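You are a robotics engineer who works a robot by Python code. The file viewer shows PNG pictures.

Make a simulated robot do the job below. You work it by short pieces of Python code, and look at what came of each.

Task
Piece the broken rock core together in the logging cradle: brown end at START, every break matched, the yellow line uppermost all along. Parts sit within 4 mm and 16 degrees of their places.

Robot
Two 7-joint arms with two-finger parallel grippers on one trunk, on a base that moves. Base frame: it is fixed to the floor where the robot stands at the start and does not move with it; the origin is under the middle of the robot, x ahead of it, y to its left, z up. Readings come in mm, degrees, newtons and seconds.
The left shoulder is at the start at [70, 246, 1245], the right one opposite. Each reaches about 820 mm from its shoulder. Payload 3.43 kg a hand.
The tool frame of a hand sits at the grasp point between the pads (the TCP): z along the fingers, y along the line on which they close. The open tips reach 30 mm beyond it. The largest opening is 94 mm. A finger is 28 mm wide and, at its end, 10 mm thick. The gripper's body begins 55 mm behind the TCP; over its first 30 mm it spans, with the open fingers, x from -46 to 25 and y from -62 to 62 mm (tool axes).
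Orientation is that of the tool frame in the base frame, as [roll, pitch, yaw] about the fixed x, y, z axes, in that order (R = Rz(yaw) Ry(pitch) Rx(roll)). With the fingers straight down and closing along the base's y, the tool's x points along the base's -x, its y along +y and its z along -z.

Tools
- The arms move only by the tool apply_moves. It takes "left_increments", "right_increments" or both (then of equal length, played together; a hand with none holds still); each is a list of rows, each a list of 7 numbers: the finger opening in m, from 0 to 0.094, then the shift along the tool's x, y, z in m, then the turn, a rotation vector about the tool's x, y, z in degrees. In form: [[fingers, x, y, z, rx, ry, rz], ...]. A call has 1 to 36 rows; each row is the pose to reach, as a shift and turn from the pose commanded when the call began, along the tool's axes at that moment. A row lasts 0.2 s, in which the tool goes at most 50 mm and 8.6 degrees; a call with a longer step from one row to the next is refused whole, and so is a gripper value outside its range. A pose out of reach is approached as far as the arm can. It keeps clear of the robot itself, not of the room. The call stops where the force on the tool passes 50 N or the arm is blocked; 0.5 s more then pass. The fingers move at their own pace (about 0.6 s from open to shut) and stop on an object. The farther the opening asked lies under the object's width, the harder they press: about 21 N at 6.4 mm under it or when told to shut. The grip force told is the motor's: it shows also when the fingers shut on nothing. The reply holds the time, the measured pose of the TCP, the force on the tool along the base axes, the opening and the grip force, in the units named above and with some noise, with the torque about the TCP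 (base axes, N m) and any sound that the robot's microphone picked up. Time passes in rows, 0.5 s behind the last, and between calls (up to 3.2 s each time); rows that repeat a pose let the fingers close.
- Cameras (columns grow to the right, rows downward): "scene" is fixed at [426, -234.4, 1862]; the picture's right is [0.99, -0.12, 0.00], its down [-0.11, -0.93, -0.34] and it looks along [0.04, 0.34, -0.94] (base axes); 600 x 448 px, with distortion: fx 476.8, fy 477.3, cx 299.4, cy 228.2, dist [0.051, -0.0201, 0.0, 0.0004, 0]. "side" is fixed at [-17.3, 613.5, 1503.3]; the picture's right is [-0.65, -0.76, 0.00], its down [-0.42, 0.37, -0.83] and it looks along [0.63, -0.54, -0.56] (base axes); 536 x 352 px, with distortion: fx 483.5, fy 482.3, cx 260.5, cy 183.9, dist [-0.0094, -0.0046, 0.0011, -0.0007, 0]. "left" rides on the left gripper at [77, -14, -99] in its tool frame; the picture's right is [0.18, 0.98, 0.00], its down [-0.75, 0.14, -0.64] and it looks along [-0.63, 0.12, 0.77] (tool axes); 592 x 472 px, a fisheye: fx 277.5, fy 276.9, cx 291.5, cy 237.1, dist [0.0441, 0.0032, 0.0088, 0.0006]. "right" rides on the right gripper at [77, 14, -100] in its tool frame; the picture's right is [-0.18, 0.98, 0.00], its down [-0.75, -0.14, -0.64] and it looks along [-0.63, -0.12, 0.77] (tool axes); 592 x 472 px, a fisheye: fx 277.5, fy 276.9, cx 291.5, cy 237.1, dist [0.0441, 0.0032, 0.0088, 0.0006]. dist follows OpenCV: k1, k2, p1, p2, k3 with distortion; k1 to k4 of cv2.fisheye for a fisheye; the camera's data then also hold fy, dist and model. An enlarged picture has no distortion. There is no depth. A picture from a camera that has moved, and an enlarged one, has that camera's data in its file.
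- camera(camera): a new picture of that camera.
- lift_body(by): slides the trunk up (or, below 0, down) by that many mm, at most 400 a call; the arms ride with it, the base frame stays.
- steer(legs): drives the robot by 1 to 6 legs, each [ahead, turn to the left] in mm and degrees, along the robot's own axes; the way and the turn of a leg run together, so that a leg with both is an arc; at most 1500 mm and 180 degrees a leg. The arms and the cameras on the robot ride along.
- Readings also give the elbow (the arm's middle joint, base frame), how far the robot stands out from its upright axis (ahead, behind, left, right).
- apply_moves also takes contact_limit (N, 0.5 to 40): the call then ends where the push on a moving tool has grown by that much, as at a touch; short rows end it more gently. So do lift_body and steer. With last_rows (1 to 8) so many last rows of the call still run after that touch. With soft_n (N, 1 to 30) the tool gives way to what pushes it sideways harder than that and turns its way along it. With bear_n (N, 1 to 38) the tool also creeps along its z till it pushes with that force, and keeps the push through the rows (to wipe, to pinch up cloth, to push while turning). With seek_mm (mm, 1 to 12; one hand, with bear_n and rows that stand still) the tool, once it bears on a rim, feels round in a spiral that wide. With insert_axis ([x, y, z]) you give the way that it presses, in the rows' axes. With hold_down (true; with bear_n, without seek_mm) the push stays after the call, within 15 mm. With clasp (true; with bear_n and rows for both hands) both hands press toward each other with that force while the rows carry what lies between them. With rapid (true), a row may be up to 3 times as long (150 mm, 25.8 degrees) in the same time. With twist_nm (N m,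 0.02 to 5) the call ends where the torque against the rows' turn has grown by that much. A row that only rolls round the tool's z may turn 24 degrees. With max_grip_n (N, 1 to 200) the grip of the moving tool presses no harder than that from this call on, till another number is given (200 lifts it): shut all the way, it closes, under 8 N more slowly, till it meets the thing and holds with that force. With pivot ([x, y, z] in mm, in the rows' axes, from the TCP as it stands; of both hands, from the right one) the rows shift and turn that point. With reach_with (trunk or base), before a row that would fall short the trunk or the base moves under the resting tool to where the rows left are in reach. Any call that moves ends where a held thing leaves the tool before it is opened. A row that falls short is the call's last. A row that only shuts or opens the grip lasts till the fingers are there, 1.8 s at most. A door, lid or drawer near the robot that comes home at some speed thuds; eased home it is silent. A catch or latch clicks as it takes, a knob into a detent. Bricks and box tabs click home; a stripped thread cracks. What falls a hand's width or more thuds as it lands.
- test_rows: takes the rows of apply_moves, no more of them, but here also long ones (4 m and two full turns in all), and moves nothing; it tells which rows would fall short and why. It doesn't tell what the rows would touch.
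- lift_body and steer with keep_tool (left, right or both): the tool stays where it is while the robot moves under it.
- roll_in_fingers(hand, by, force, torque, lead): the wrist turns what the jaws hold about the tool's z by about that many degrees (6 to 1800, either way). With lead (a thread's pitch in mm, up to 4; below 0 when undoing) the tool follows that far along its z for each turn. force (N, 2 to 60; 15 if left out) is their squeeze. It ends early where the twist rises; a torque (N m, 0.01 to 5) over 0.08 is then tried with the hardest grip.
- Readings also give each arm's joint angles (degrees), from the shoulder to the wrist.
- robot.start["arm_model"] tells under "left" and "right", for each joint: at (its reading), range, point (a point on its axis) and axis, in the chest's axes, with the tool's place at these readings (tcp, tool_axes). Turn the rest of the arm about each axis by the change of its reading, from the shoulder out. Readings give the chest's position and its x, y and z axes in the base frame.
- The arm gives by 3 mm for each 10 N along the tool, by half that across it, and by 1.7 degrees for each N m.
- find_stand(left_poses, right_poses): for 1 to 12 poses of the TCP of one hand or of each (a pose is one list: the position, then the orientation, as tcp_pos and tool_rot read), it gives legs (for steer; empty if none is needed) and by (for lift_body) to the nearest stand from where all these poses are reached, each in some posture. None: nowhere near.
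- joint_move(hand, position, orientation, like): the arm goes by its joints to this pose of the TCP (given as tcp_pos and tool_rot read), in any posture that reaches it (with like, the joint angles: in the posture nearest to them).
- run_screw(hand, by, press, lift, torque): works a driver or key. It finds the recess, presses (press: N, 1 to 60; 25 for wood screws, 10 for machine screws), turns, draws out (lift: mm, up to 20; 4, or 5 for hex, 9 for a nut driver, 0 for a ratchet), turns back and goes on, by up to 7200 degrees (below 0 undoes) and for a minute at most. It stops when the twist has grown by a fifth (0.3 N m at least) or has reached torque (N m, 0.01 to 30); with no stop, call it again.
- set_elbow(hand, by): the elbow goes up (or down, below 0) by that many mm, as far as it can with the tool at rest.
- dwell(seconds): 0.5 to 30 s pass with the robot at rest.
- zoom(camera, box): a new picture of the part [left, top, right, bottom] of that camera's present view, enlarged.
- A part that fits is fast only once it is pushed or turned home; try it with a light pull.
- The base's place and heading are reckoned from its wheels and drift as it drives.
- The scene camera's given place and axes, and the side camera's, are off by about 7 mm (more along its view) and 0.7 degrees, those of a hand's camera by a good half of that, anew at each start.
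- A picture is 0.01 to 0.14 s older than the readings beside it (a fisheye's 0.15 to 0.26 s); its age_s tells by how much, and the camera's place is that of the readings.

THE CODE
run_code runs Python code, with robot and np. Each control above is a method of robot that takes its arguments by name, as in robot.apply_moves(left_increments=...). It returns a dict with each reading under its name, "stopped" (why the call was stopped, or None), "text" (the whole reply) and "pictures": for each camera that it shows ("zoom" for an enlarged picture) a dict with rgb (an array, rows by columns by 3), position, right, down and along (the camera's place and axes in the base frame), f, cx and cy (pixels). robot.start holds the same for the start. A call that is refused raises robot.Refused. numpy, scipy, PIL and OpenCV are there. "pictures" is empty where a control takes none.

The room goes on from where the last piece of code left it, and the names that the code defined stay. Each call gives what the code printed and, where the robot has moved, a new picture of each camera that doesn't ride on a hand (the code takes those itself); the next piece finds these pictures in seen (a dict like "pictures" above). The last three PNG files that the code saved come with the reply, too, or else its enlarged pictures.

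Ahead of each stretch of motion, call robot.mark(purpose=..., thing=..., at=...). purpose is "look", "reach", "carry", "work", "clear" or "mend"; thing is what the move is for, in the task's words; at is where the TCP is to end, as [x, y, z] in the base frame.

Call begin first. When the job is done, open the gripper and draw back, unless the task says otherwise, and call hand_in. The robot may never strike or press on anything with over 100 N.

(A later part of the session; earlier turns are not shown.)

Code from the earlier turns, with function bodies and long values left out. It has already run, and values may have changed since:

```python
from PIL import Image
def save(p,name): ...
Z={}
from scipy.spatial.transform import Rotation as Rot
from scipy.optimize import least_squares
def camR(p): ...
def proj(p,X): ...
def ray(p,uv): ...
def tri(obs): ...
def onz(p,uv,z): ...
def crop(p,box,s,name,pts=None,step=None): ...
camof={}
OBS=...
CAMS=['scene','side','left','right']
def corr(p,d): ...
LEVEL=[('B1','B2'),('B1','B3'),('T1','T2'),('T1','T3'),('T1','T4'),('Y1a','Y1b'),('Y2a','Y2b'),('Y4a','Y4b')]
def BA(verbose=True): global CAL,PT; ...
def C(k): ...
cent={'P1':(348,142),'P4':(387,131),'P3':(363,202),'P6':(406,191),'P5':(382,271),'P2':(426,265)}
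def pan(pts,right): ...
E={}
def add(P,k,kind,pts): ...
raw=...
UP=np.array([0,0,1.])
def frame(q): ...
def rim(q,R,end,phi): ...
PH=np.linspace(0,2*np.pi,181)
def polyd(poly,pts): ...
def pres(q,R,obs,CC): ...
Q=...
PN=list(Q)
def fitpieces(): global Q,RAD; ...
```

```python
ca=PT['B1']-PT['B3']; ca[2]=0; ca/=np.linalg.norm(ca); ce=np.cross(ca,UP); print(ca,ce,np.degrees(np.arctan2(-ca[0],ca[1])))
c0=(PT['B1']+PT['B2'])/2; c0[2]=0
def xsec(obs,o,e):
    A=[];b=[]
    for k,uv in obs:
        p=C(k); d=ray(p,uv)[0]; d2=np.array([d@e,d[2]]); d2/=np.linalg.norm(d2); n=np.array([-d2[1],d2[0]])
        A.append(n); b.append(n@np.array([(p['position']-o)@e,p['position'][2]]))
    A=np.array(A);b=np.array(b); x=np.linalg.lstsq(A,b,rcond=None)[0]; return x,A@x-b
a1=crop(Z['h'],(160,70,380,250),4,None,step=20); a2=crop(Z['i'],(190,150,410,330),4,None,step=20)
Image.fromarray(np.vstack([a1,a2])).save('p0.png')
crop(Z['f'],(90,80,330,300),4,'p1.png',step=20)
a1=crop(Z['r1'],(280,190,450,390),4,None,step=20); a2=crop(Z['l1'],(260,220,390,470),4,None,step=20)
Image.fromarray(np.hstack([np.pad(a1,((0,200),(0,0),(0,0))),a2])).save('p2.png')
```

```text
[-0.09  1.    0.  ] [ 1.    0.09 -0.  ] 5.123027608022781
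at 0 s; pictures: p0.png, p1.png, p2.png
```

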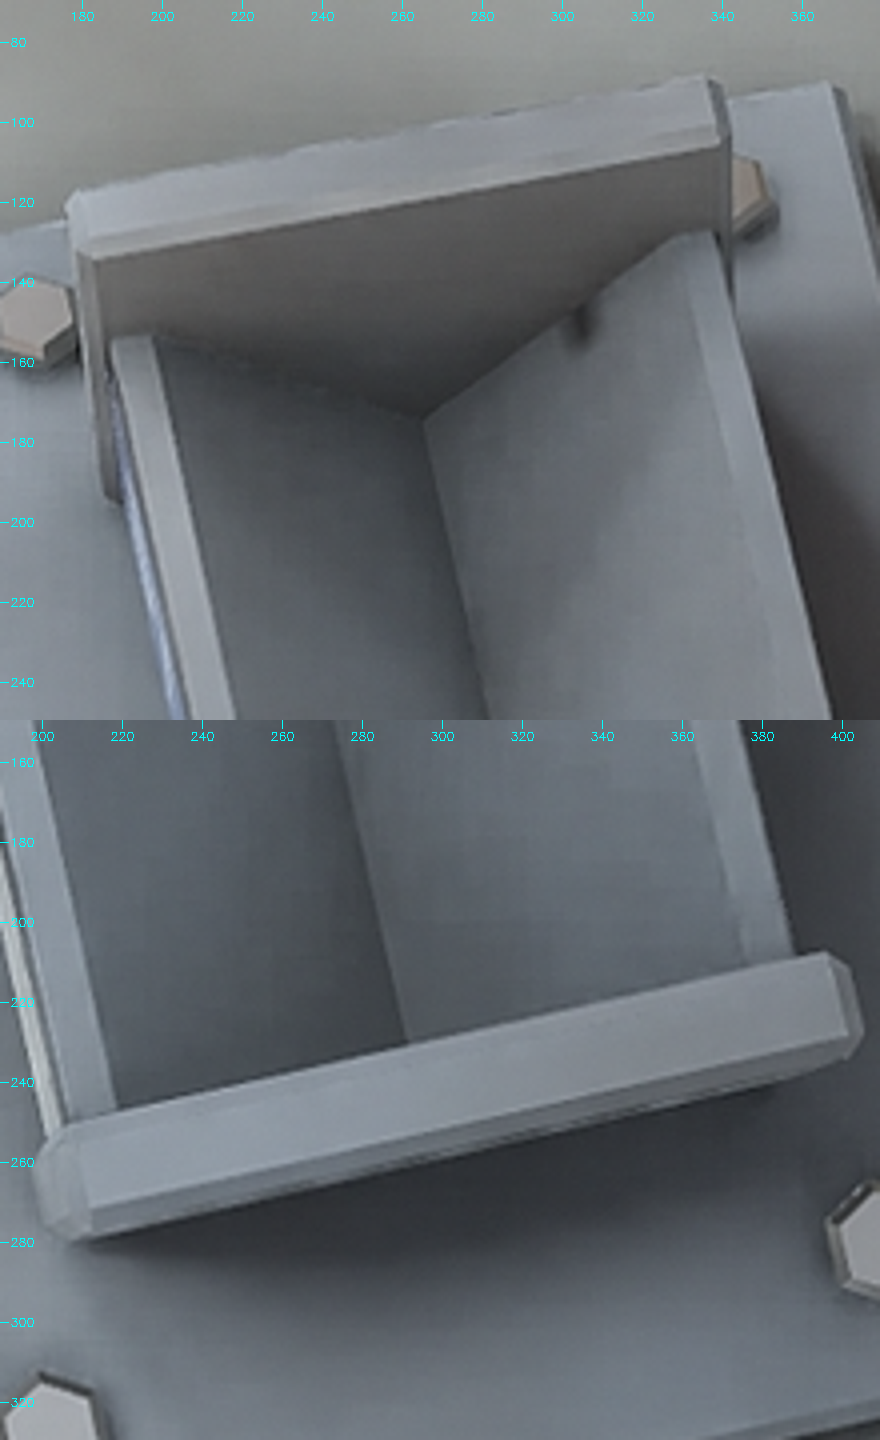

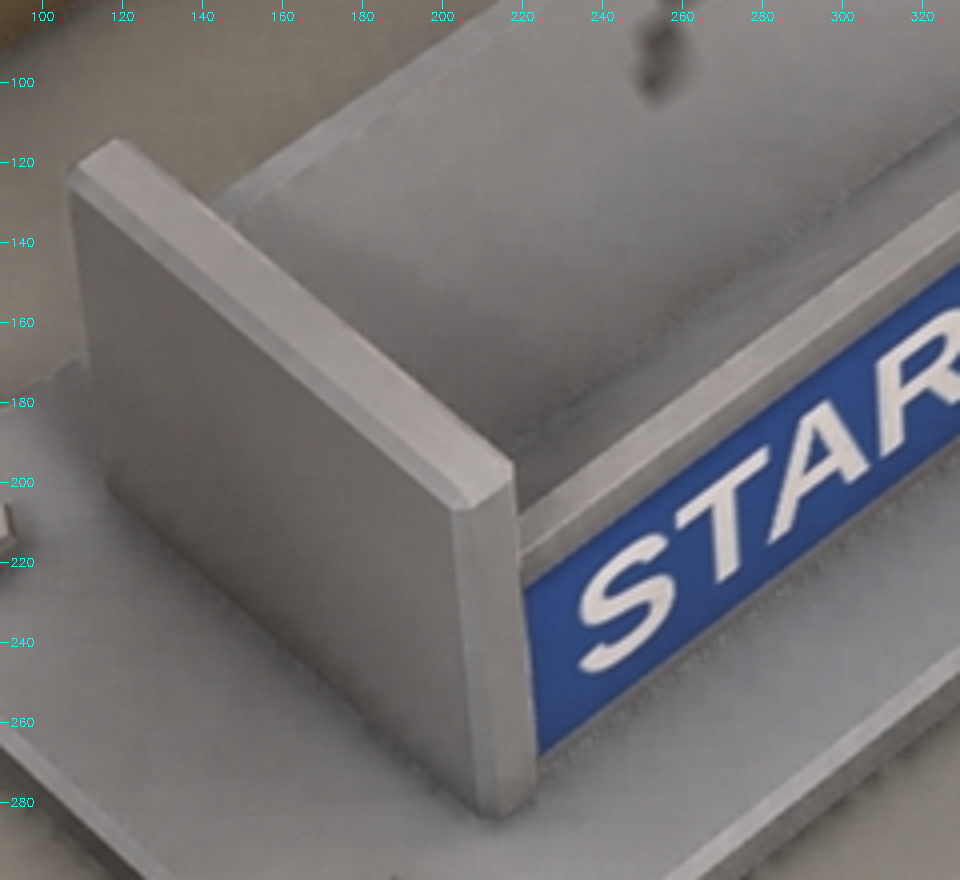

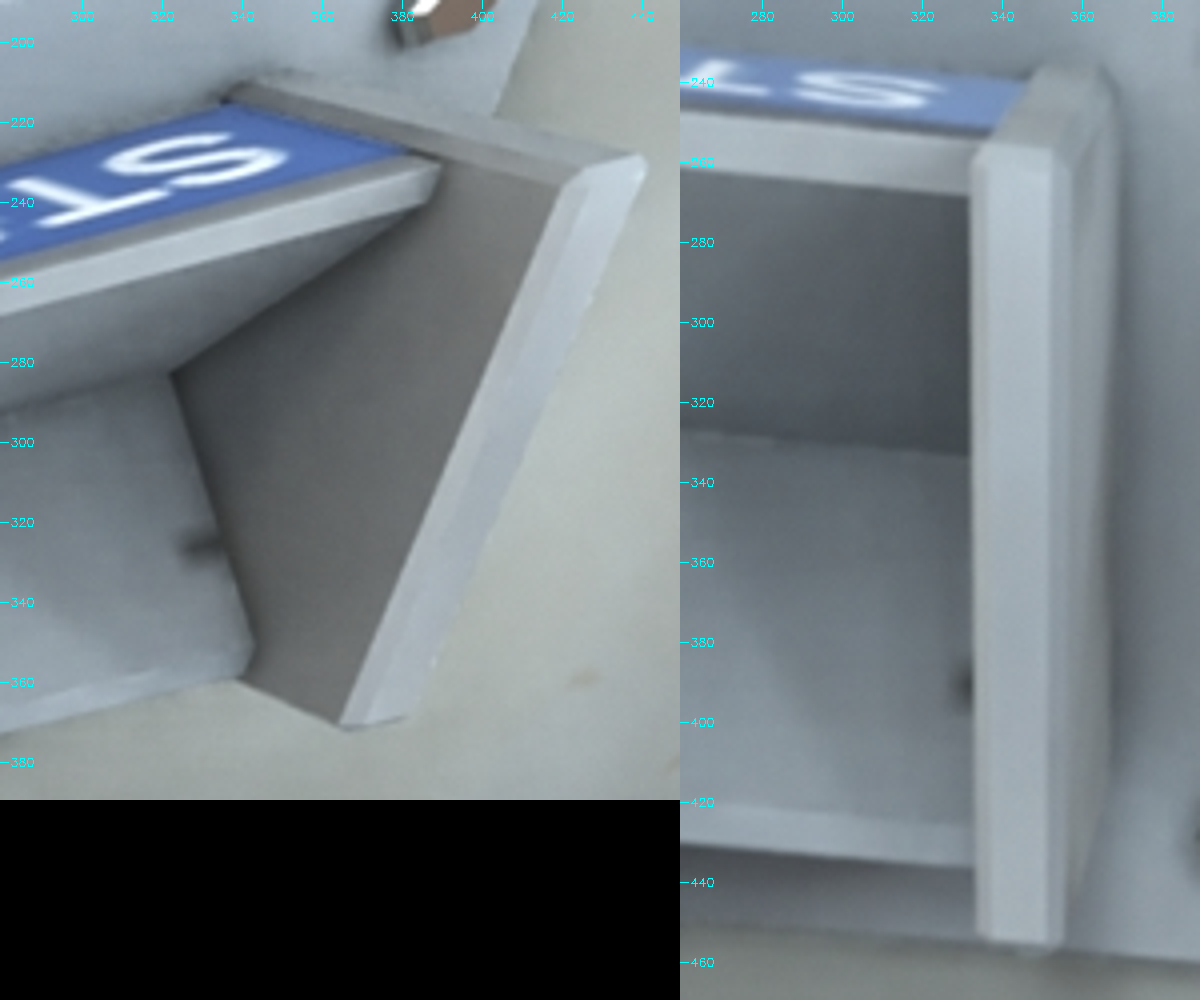

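```python
def un(x0,y0,s,X,Y): return (x0+(X+.5)/s-.5,y0+(Y+.5)/s-.5)
H=lambda X,Y:('h',un(160,70,4,X,Y)); I=lambda X,Y:('i',un(190,150,4,X,Y-720)); F=lambda X,Y:('f',un(90,80,4,X,Y)); R1=lambda X,Y:('r1',un(280,190,4,X,Y)); L1=lambda X,Y:('l1',un(260,220,4,X-680,Y))
print('near outer',xsec([H(110,340),I(68,1122),F(522,553),R1(441,163),L1(972,142)],c0,ce))
print('near inner',xsec([H(153,336),I(118,1112),F(519,517),R1(428,200),L1(970,196)],c0,ce))
print('apex',xsec([H(423,420),I(410,1042),F(515,445),R1(171,372),L1(970,457)],c0,ce))
print('far inner',xsec([H(678,235),I(745,965),F(236,222),R1(253,645),L1(972,825)],c0,ce))
print('far outer',xsec([H(715,232),I(794,955),F(212,201),R1(240,678),L1(972,866)],c0,ce))
def T(obs): 
    X,r=tri([(C(k),uv) for k,uv in obs]); return X,np.array([(X-c0)@ce,(X-c0)@ca,X[2]]),r
print(T([H(110,340),R1(441,163)])); print(T([H(153,336),R1(428,200)])); print(T([H(423,420),R1(171,372)])); print(T([H(715,232),R1(240,678)]))
print('plate top',T([H(92,260),R1(563,185)]),T([H(718,146),R1(340,725)]))
print('far end',T([I(828,955),('g',(268,68))]),T([I(65,1128),('g',(360,109))]))
for uv in [(268,91),(352,130)]:
    X=onz(C('g'),uv,884)[0]; print((X-c0)@ce,(X-c0)@ca)
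ta,te=frame([0,0,0,4.68]); t0=Q['P1'][:3]*[1,1,0]
print({P:round((Q[P][:3]-t0)@te,1) for P in Q})
print('rail1',xsec([('a',(81,113)),('l2',(461,207)),('r4',(394,229)),('k',(133,221))],t0,te))
print('rail2',xsec([('a',(148,102)),('l2',(450,290)),('k',(103,152))],t0,te))
print('rail3',xsec([('a',(234,87)),('l2',(440,387)),('r4',(325,378))],t0,te))
print('rail4',xsec([('c',(460,330)),('l2',(432,451)),('r4',(300,431))],t0,te))
for n in ['T1','T2','T3','T4']: print(n,(PT[n]-t0)@te,(PT[n]-t0)@ta)
print('tray foot',T([('k',(177,326)),('r4',(427,136)),('l2',(496,100))]))
print('floor',T([('a',(33,122)),('r4',(404,181))]), xsec([('a',(33,122)),('l2',(470,150))],t0,te))
a1=crop(Z['k'],(90,130,270,330),4,None,step=20); a2=crop(Z['r4'],(300,130,480,330),4,None,step=20)
Image.fromarray(np.hstack([a1,a2])).save('p0.png')
r=robot.zoom(camera='side',box=[70,140,250,260]); Z['gl']=r['pictures']['zoom']; camof['gl']='side'; crop(Z['gl'],(0,0,536,351),2,'p1.png',step=40)
r=robot.zoom(camera='side',box=[330,40,490,150]); Z['gr']=r['pictures']['zoom']; camof['gr']='side'; crop(Z['gr'],(0,0,536,351),2,'p2.png',step=40)
```

```text
near outer (array([-30.18, 885.53]), array([-0.08,  0.2 ,  0.07, -0.08, -0.11]))
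near inner (array([-26.06, 885.04]), array([-0.15,  0.22,  0.11, -0.14, -0.04]))
apex (array([  0.08, 858.68]), array([-0.04,  0.09,  0.15, -0.2 ,  0.01]))
far inner (array([ 25.93, 885.02]), array([-0.31,  0.46,  0.25, -0.24, -0.15]))
far outer (array([ 29.65, 885.66]), array([-0.12,  0.22,  0.31, -0.36, -0.04]))
(array([429.4 , 345.75, 885.19]), array([-30.  , -21.87, 885.19]), [0.2, 0.2])
(array([433.42, 345.88, 885.31]), array([-25.99, -22.1 , 885.31]), [0.1, 0.1])
(array([459.3 , 348.64, 859.25]), array([  0.04, -21.66, 859.25]), [0.1, 0.1])
(array([489.  , 350.31, 886.11]), array([ 29.76, -22.65, 886.11]), [0.1, 0.1])
plate top (array([428.5 , 345.63, 900.48]), array([-30.9 , -21.91, 900.48]), [0.1, 0.1]) (array([489.43, 350.63, 901.26]), array([ 30.22, -22.37, 901.26]), [0.1, 0.1])
far end (array([ 538.64, -197.32,  900.36]), array([  30.31, -572.53,  900.36]), [0.0, 0.0]) (array([ 476.88, -202.86,  900.13]), array([ -31.7 , -572.53,  900.13]), [0.2, 0.2])
28.983781158962607 -574.2630099714046
-29.04627230314405 -573.232897936387
{'P1': np.float64(0.0), 'P4': np.float64(96.3), 'P3': np.float64(-0.1), 'P6': np.float64(96.3), 'P5': np.float64(0.0), 'P2': np.float64(96.4)}
rail1 (array([-21.96, 859.6 ]), array([-0.18,  0.36,  0.41, -0.61]))
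rail2 (array([ 21.39, 855.4 ]), array([ 0.08, -0.26,  0.19]))
rail3 (array([ 75.08, 858.07]), array([-0.01,  0.07, -0.05]))
rail4 (array([117.47, 856.96]), array([ 0.03, -0.19,  0.16]))
T1 -61.55813994192899 89.93737549448034
T2 -61.497154030464536 -411.13998771401083
T3 158.8283659202733 90.1212844439805
T4 158.2725682482149 -411.9582747114709
tray foot (array([550.14, 427.08, 844.74]), array([ 97.52,  48.35, 844.74]), [0.3, 0.2, 0.1])
floor (array([562.11, 413.4 , 860.45]), array([108.22,  33.66, 860.45]), [2.0, 2.0]) (array([-54.03, 871.04]), array([0., 0.]))
at 0 s; pictures: p0.png, p1.png, p2.png
```

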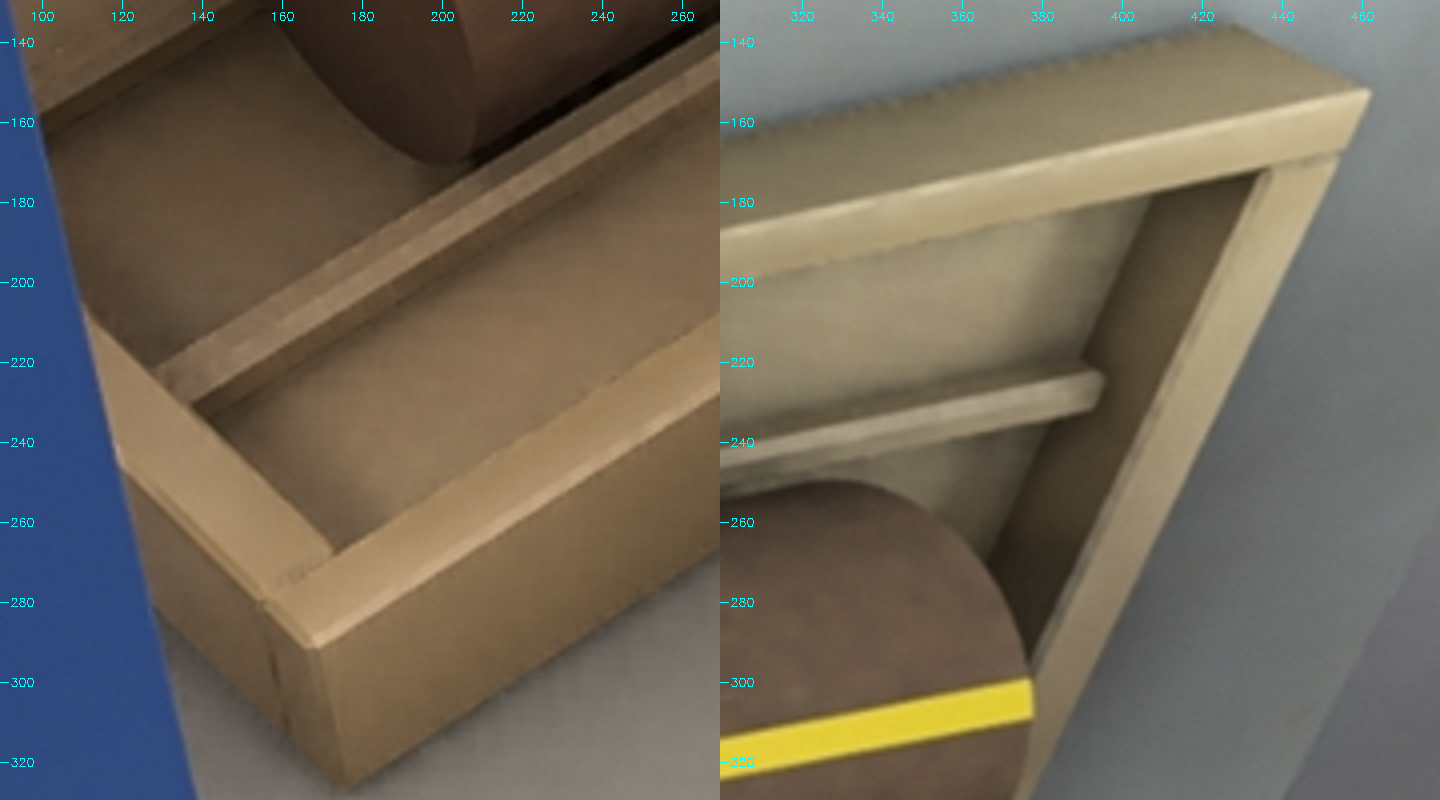

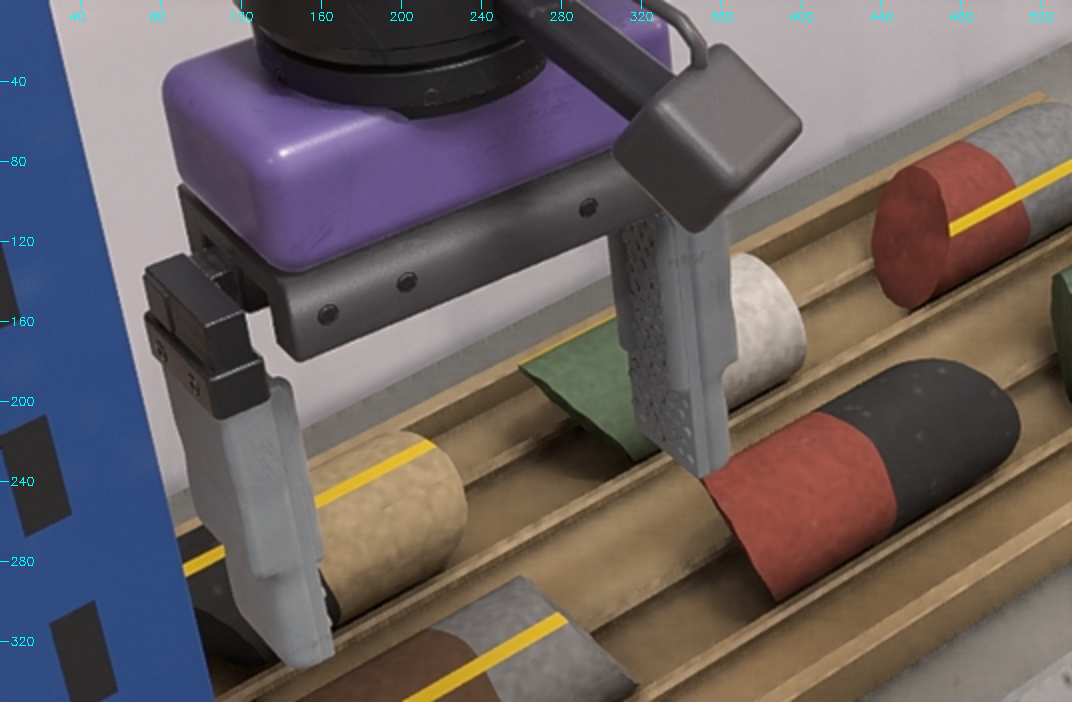

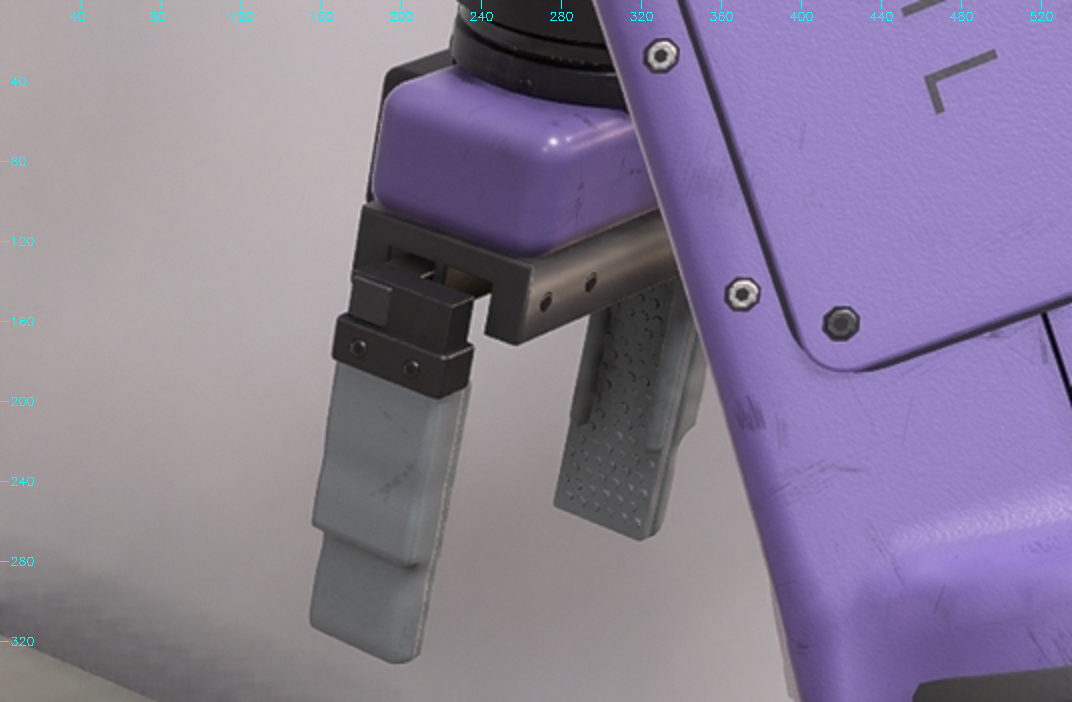

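```python
Z['S0']=robot.start['pictures']['scene']; camof['S0']='scene'; Z['D0']=robot.start['pictures']['side']; camof['D0']='side'
print('table',onz(C('S0'),[(231,118),(292,447),(408,86),(527,415)],844.7), onz(C('D0'),[(437,188)],844.7))
for n,(c,b) in {'r5':('right',[170,0,450,140]),'n':('scene',[90,260,340,447]),'o':('side',[270,180,536,352])}.items():
    r=robot.zoom(camera=c,box=b); p=r['pictures']['zoom']; Z[n]=p; camof[n]=c; crop(p,(0,0,p['rgb'].shape[1],p['rgb'].shape[0]),2,n+'.png',step=40)
```

```text
table [[ 351.16  458.2   844.7 ]
 [ 414.39 -292.19  844.7 ]
 [ 804.07  499.74  844.7 ]
 [ 876.5  -289.45  844.7 ]] [[ 420.91 -325.82  844.7 ]]
at 0 s; pictures: r5.png, n.png, o.png
```

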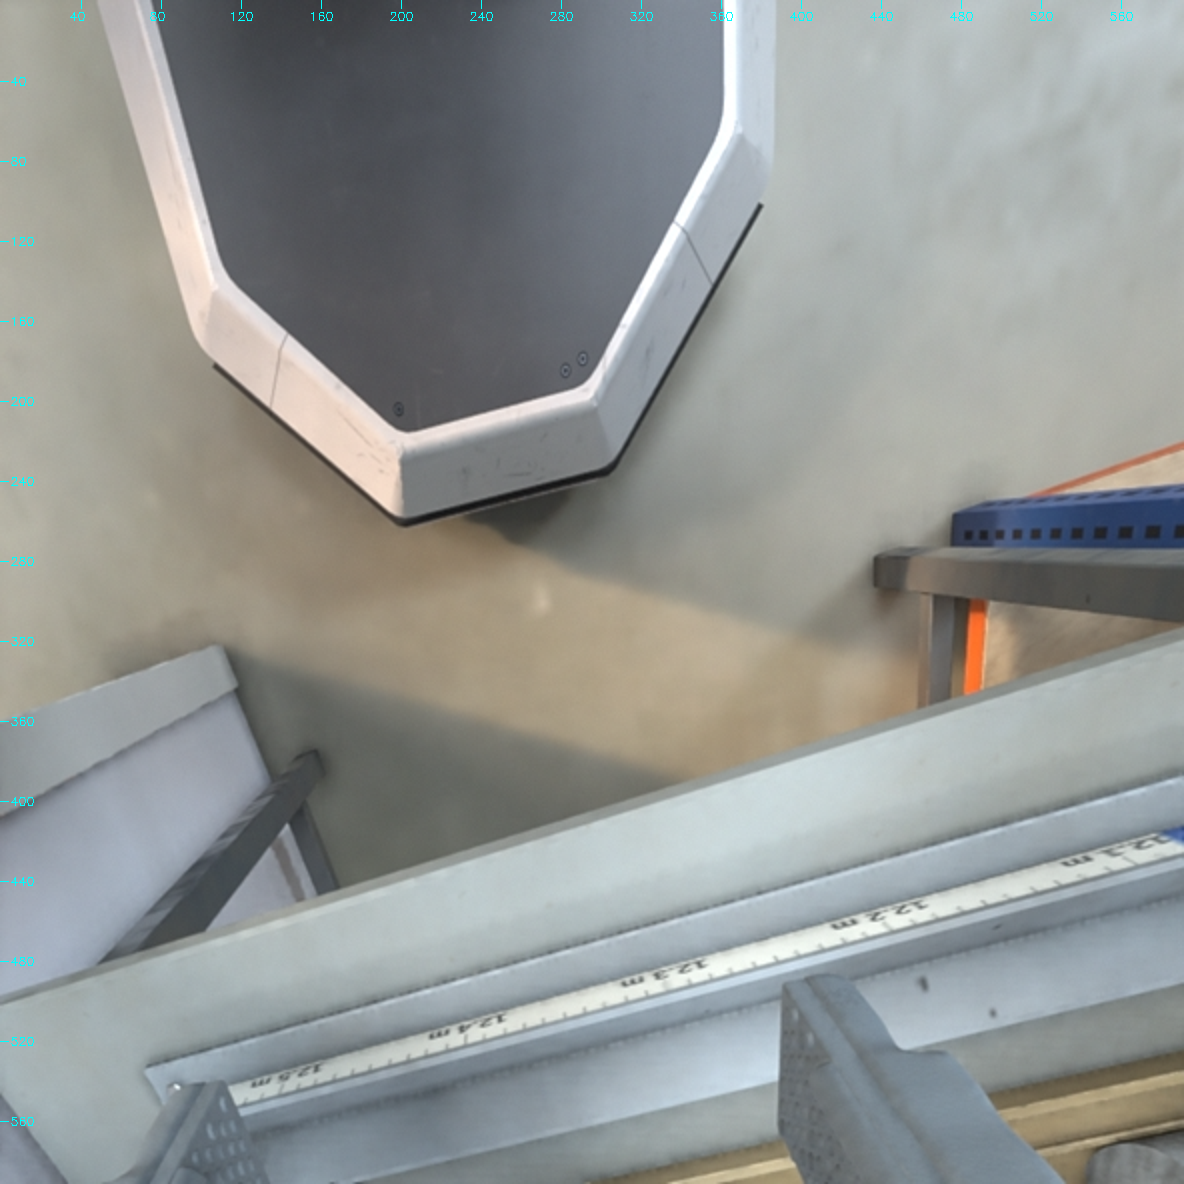

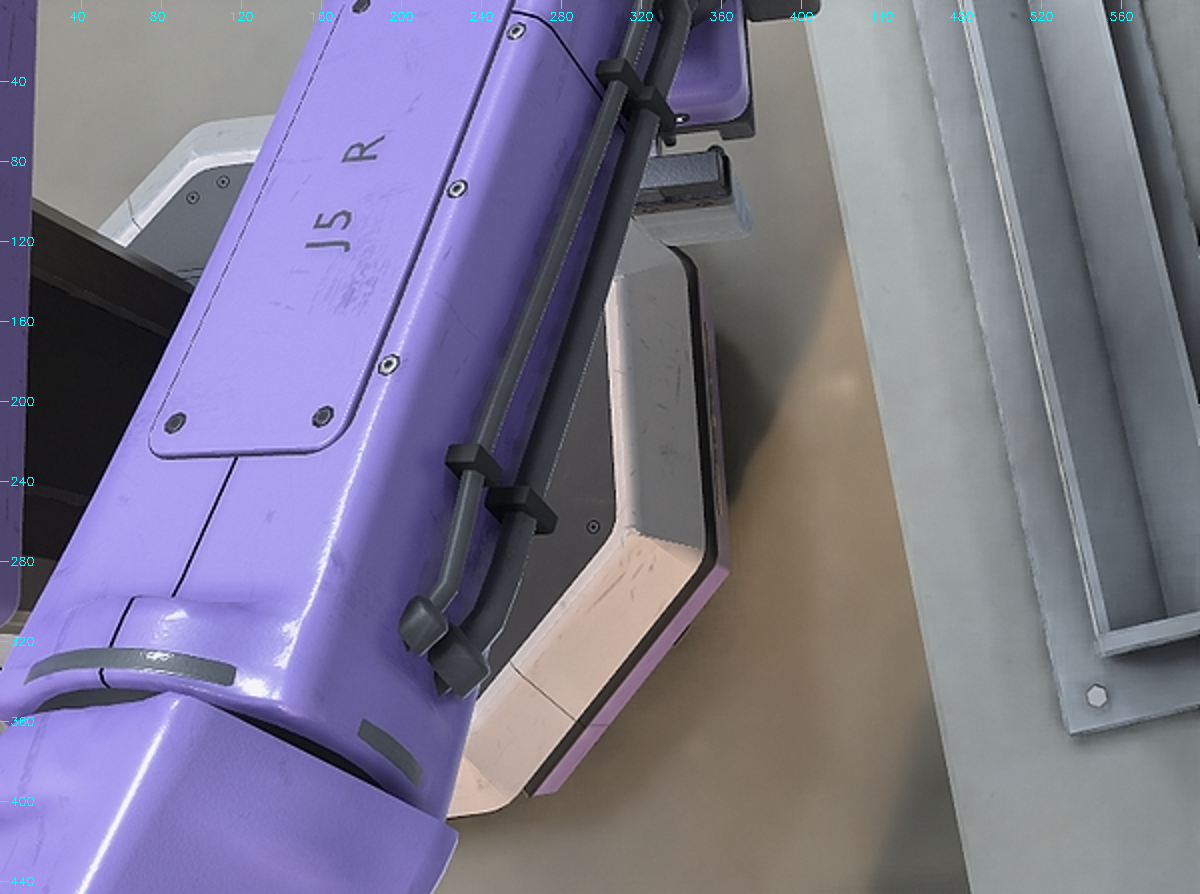

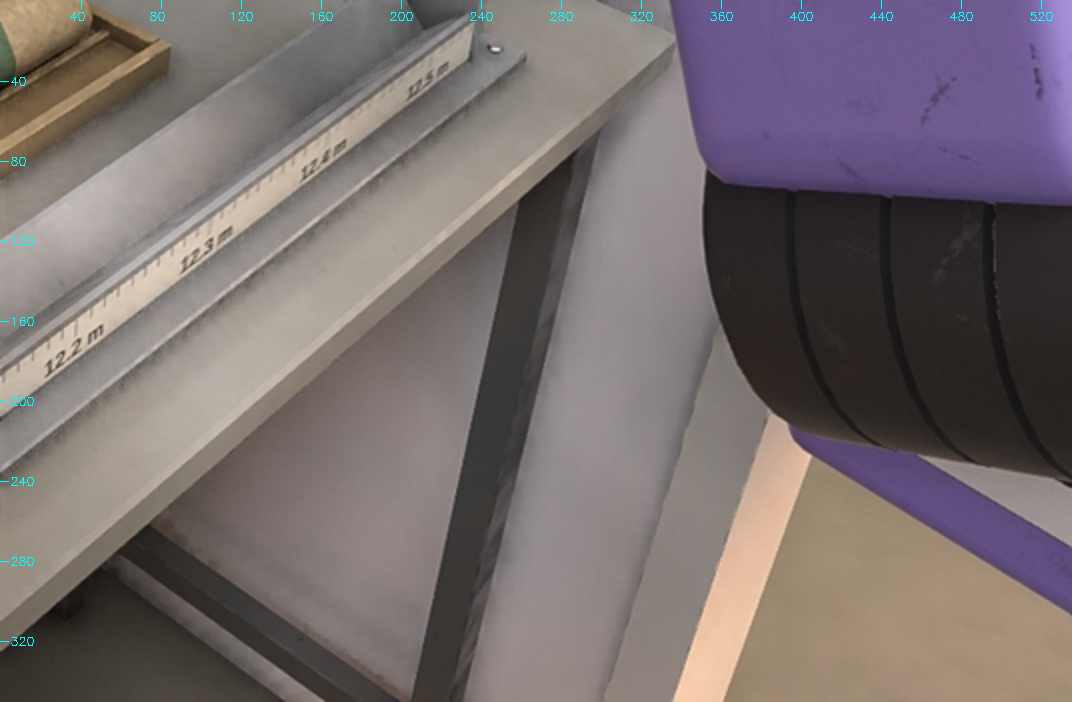

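```python
h2=lambda *p:[(x/2,y/2) for x,y in p]
print('floor pts: wall end, leg R, leg L, rack',onz(C('r5'),h2((220,645),(238,687),(318,752),(324,770),(875,557),(875,587),(953,514),(953,545)),0))
print('base',tri([(C('r5'),(201,262)),(C('n'),(358,280))]),tri([(C('r5'),(107,184)),(C('n'),(264,398))]),tri([(C('r5'),(307,236)),(C('n'),(347,132))]))
for n,(c,b) in {'w1':('scene',[420,320,600,448]),'w2':('side',[230,0,500,220]),'w3':('scene',[200,0,470,150])}.items():
    r=robot.zoom(camera=c,box=b); p=r['pictures']['zoom']; Z[n]=p; camof[n]=c; crop(p,(0,0,p['rgb'].shape[1],p['rgb'].shape[0]),2,n+'.png',step=40)
```

```text
floor pts: wall end, leg R, leg L, rack [[ 311.95 -359.19    0.  ]
 [ 356.32 -353.94    0.  ]
 [ 442.65 -278.07    0.  ]
 [ 463.92 -276.94    0.  ]
 [ 375.44  419.46    0.  ]
 [ 403.54  422.22    0.  ]
 [ 353.24  502.27    0.  ]
 [ 381.16  506.57    0.  ]]
base (array([251.44, -99.8 , 138.36]), [1.3, 1.3]) (array([ 116.49, -238.44,  162.41]), [0.2, 0.2]) (array([251.49, 115.77, 124.81]), [0.2, 0.2])
at 0 s; pictures: w1.png, w2.png, w3.png
```

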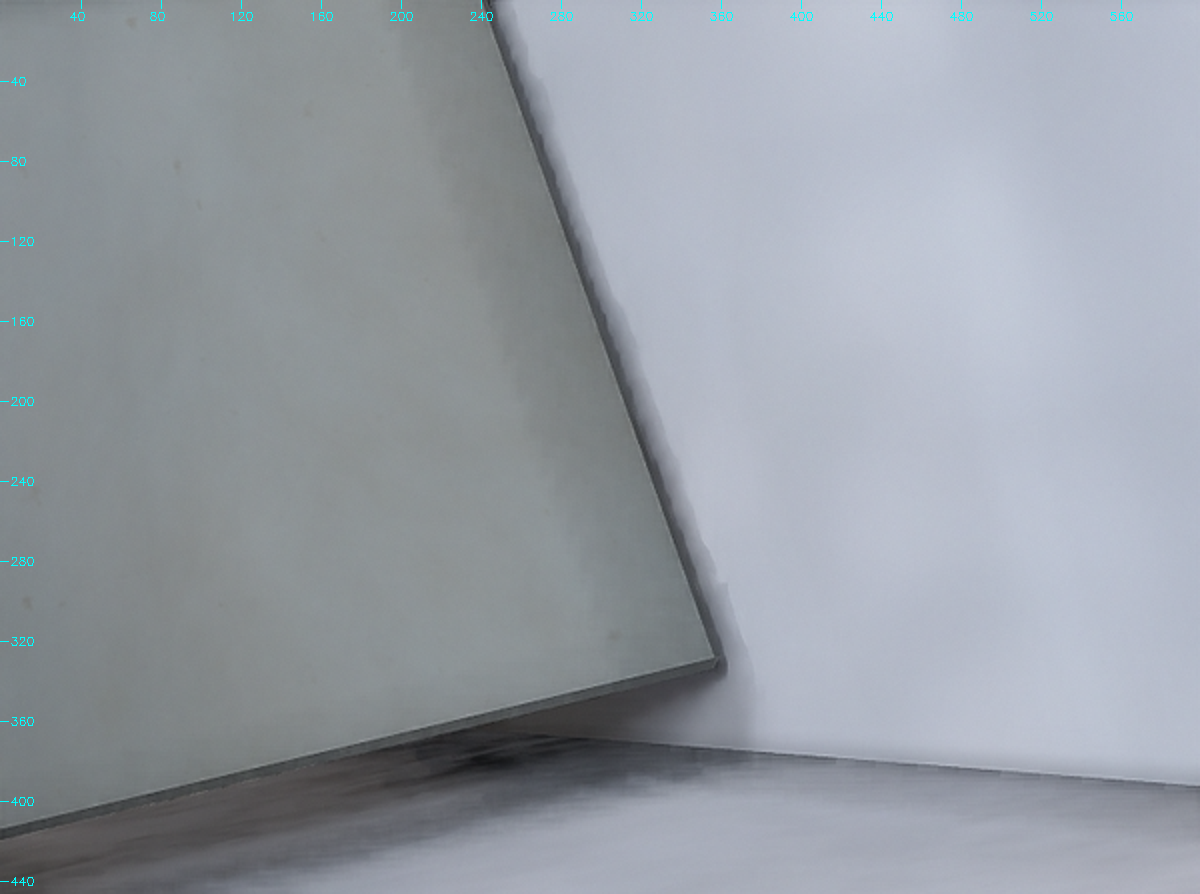

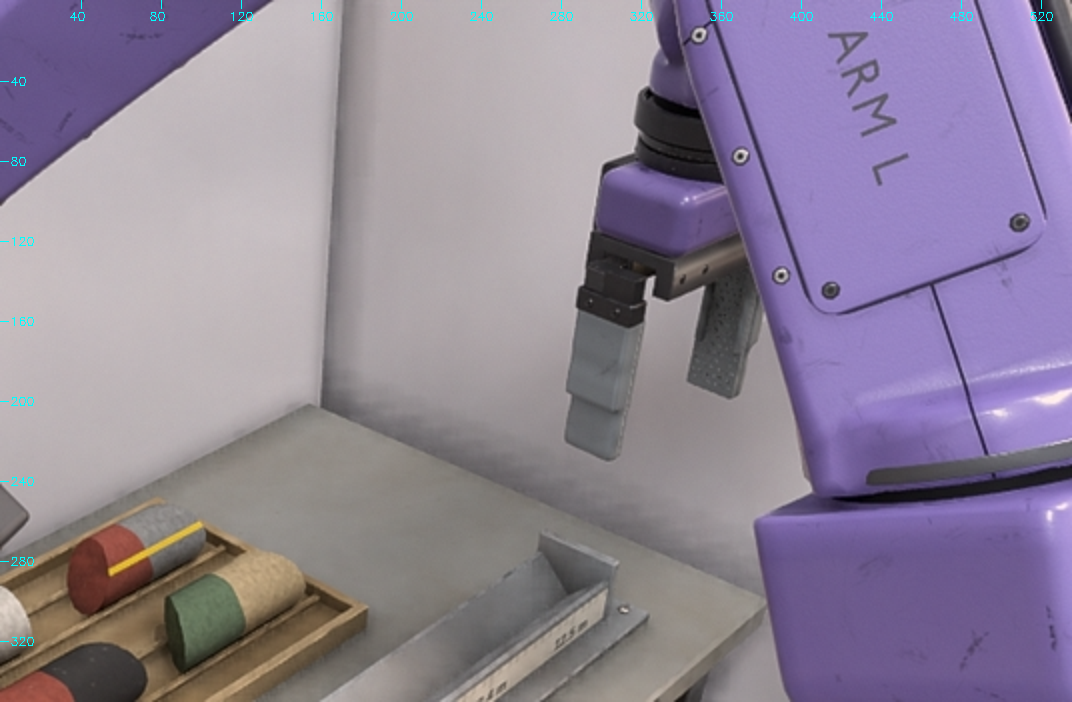

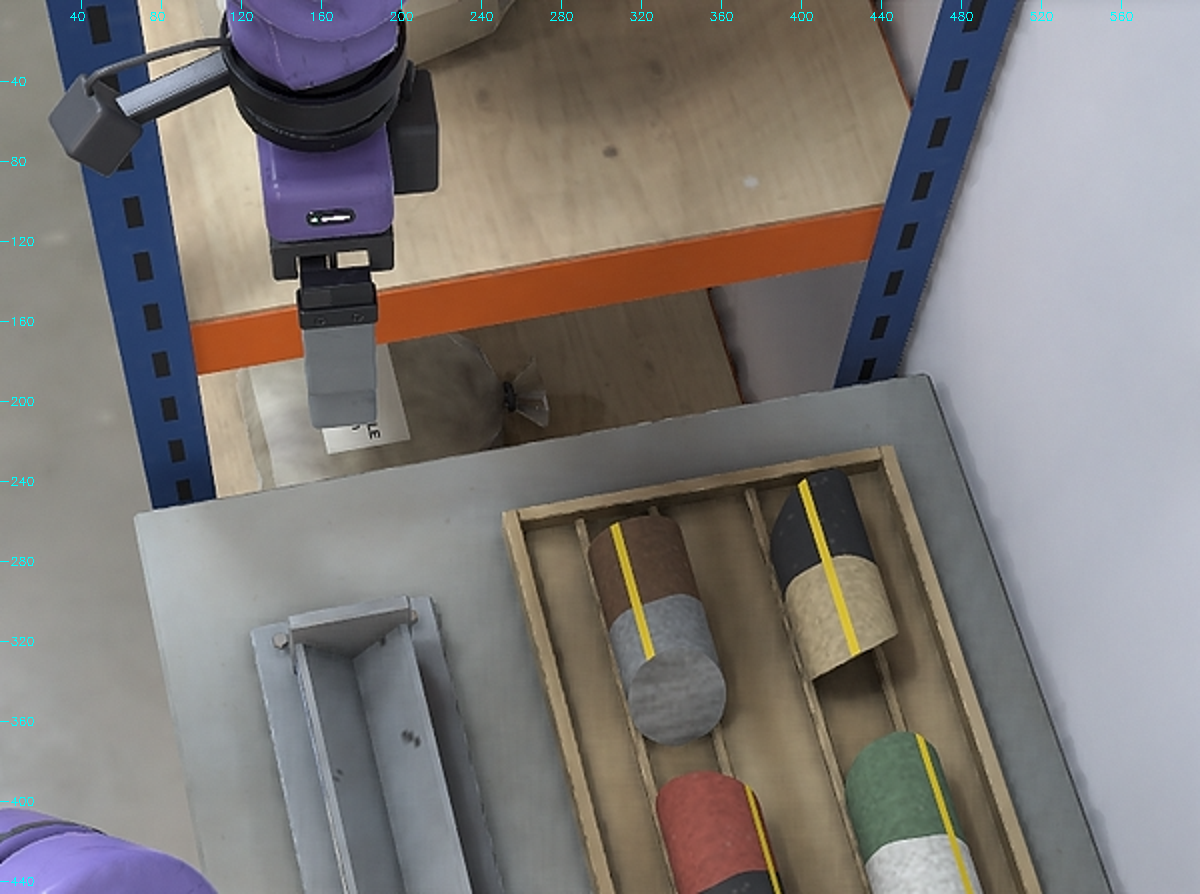

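```python
def vline(obs):
    A=[];b=[]
    for k,uv in obs:
        p=C(k); d=ray(p,uv)[0][:2]; d/=np.linalg.norm(d); n=np.array([-d[1],d[0]]); A.append(n); b.append(n@p['position'][:2])
    A=np.array(A);b=np.array(b); x=np.linalg.lstsq(A,b,rcond=None)[0]; return x,A@x-b
cw=vline([('w1',(400,376.5)),('w1',(595,392.5)),('w2',(161,195)),('w2',(171,5))]); print('corner',cw)
print('table corner',tri([(C('w1'),(358,329)),(C('w2'),(154,202))]),onz(C('w3'),[(463,188),(68,258)],844.7))
cwall=np.r_[cw[0],0]
print({P:round((cwall-Q[P][:3])@ce,1) for P in Q})
# hand size, left hand in scene: plane y=391.5
def ony(p,uv,y):
    d=ray(p,uv); o=np.asarray(p['position']); return o+d*((y-o[1])/d[:,1])[:,None]
L0=np.array(robot.start['left_tcp_pos'])
print(ony(C('w3'),h2((222,40),(406,40),(438,130),(438,190),(50,122),(108,174),(85,80)),391.5)-L0)
print('finger',ony(C('w3'),h2((311,424),(377,421)),391.5-55)-L0)
print('rack',vline([('r5',(477,272)),('w3',(107,245)),('w3',(72,10)),('D0',(120,345))]))
r=robot.zoom(camera='side',box=[40,0,330,260]); Z['w4']=r['pictures']['zoom']; camof['w4']='side'
W=L0+[0,0,190]
pts=[L0+[0,0,z] for z in range(-30,260,10)]
d=W-C('w4')['position']; d/=np.linalg.norm(d); u1=np.cross(d,UP); u1/=np.linalg.norm(u1); u2=np.cross(d,u1)
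pts+=[W+50*(u1*np.cos(t)+u2*np.sin(t)) for t in PH[::3]]
pts+=[L0+[x,y,-30] for x in (-14,14) for y in (-57,-47,47,57)]
crop(Z['w4'],(100,0,400,351),3,'p0.png',pts=proj(C('w4'),pts),step=40)
```

```text
corner (array([ 888.53, -318.3 ]), array([-0.33,  0.33, -0.19,  0.19]))
table corner (array([ 878.64, -290.99,  841.42]), [0.6, 0.6]) [[805.16 501.88 844.7 ]
 [350.21 460.64 844.7 ]]
{'P1': np.float64(209.1), 'P4': np.float64(112.8), 'P3': np.float64(210.4), 'P6': np.float64(114.0), 'P5': np.float64(211.6), 'P2': np.float64(115.1)}
[[ -32.58    0.    133.05]
 [  35.93    0.    125.35]
 [  48.36    0.     78.22]
 [  48.59    0.     44.89]
 [-101.42    0.    100.54]
 [ -83.34    0.     70.65]
 [ -85.2     0.    119.75]]
finger [[-12.92 -55.   -27.73]
 [ 15.72 -55.   -30.15]]
rack (array([388.9 , 498.95]), array([-9.84,  4.4 ,  5.95,  2.32]))
at 0 s; pictures: p0.png
```

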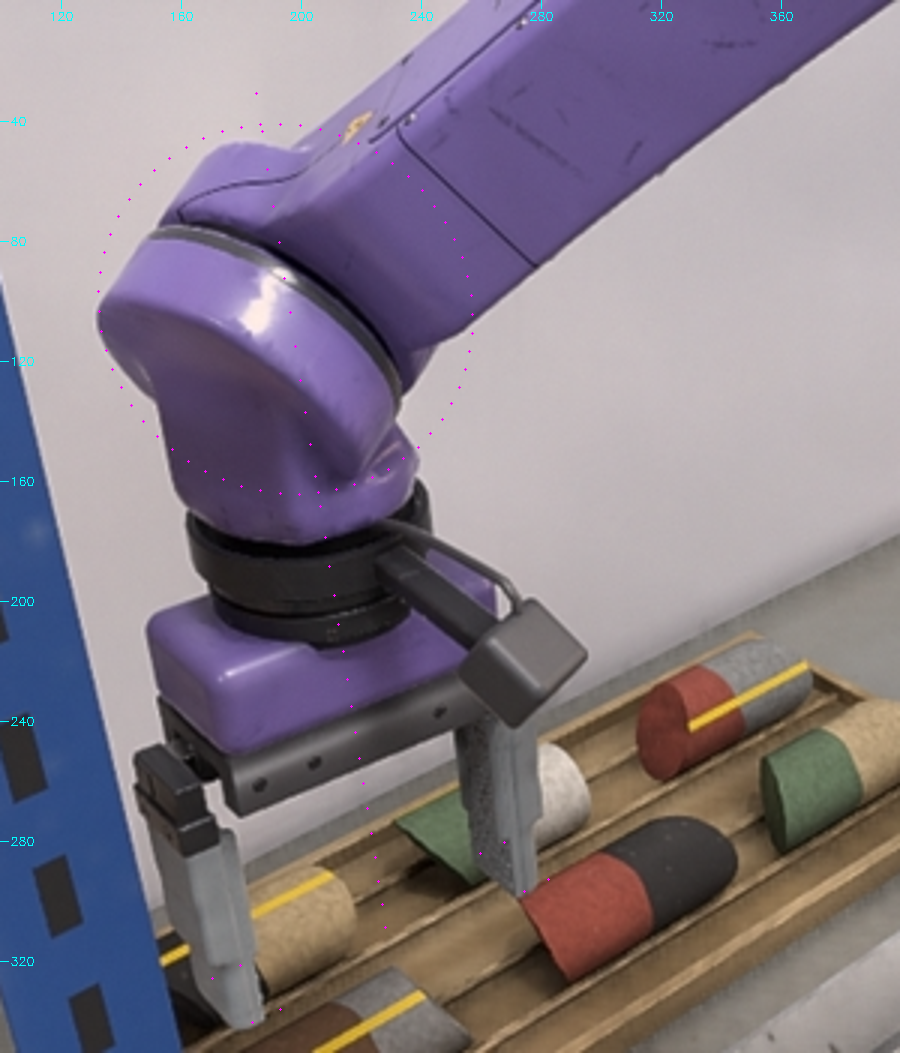

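```python
ims=[]
for n,(c,b) in {'lf1':('left',[150,130,250,230]),'lf2':('left',[340,160,440,260]),'rf1':('right',[150,150,250,250]),'rf2':('right',[350,120,450,220])}.items():
    r=robot.zoom(camera=c,box=b); p=r['pictures']['zoom']; Z[n]=p; camof[n]=c
    P0=np.array(robot.start[c+'_tcp_pos'])
    pts=[P0+[x,y,-30] for x in np.linspace(-14,14,8) for y in (-47,47)]+[P0+[x,y,z] for x in (-14,14) for y in (-47,47) for z in range(-30,10,5)]+[P0+[-14,y,-30] for y in (-57,-52,52,57)]
    ims.append(crop(p,(0,0,592,592),1,None,pts=proj(C(n),pts),step=50))
Image.fromarray(np.vstack([np.hstack(ims[:2]),np.hstack(ims[2:])])).save('p0.png')
Image.fromarray(np.vstack([crop(Z['left0'],(110,260,470,350),4,None,step=20),crop(Z['right0'],(110,250,470,340),4,None,step=20)])).save('p1.png')
r=robot.zoom(camera='right',box=[0,0,230,260]); save(r['pictures']['zoom'],'p2.png')
```

```text
at 0 s; pictures: p0.png, p1.png, p2.png
```

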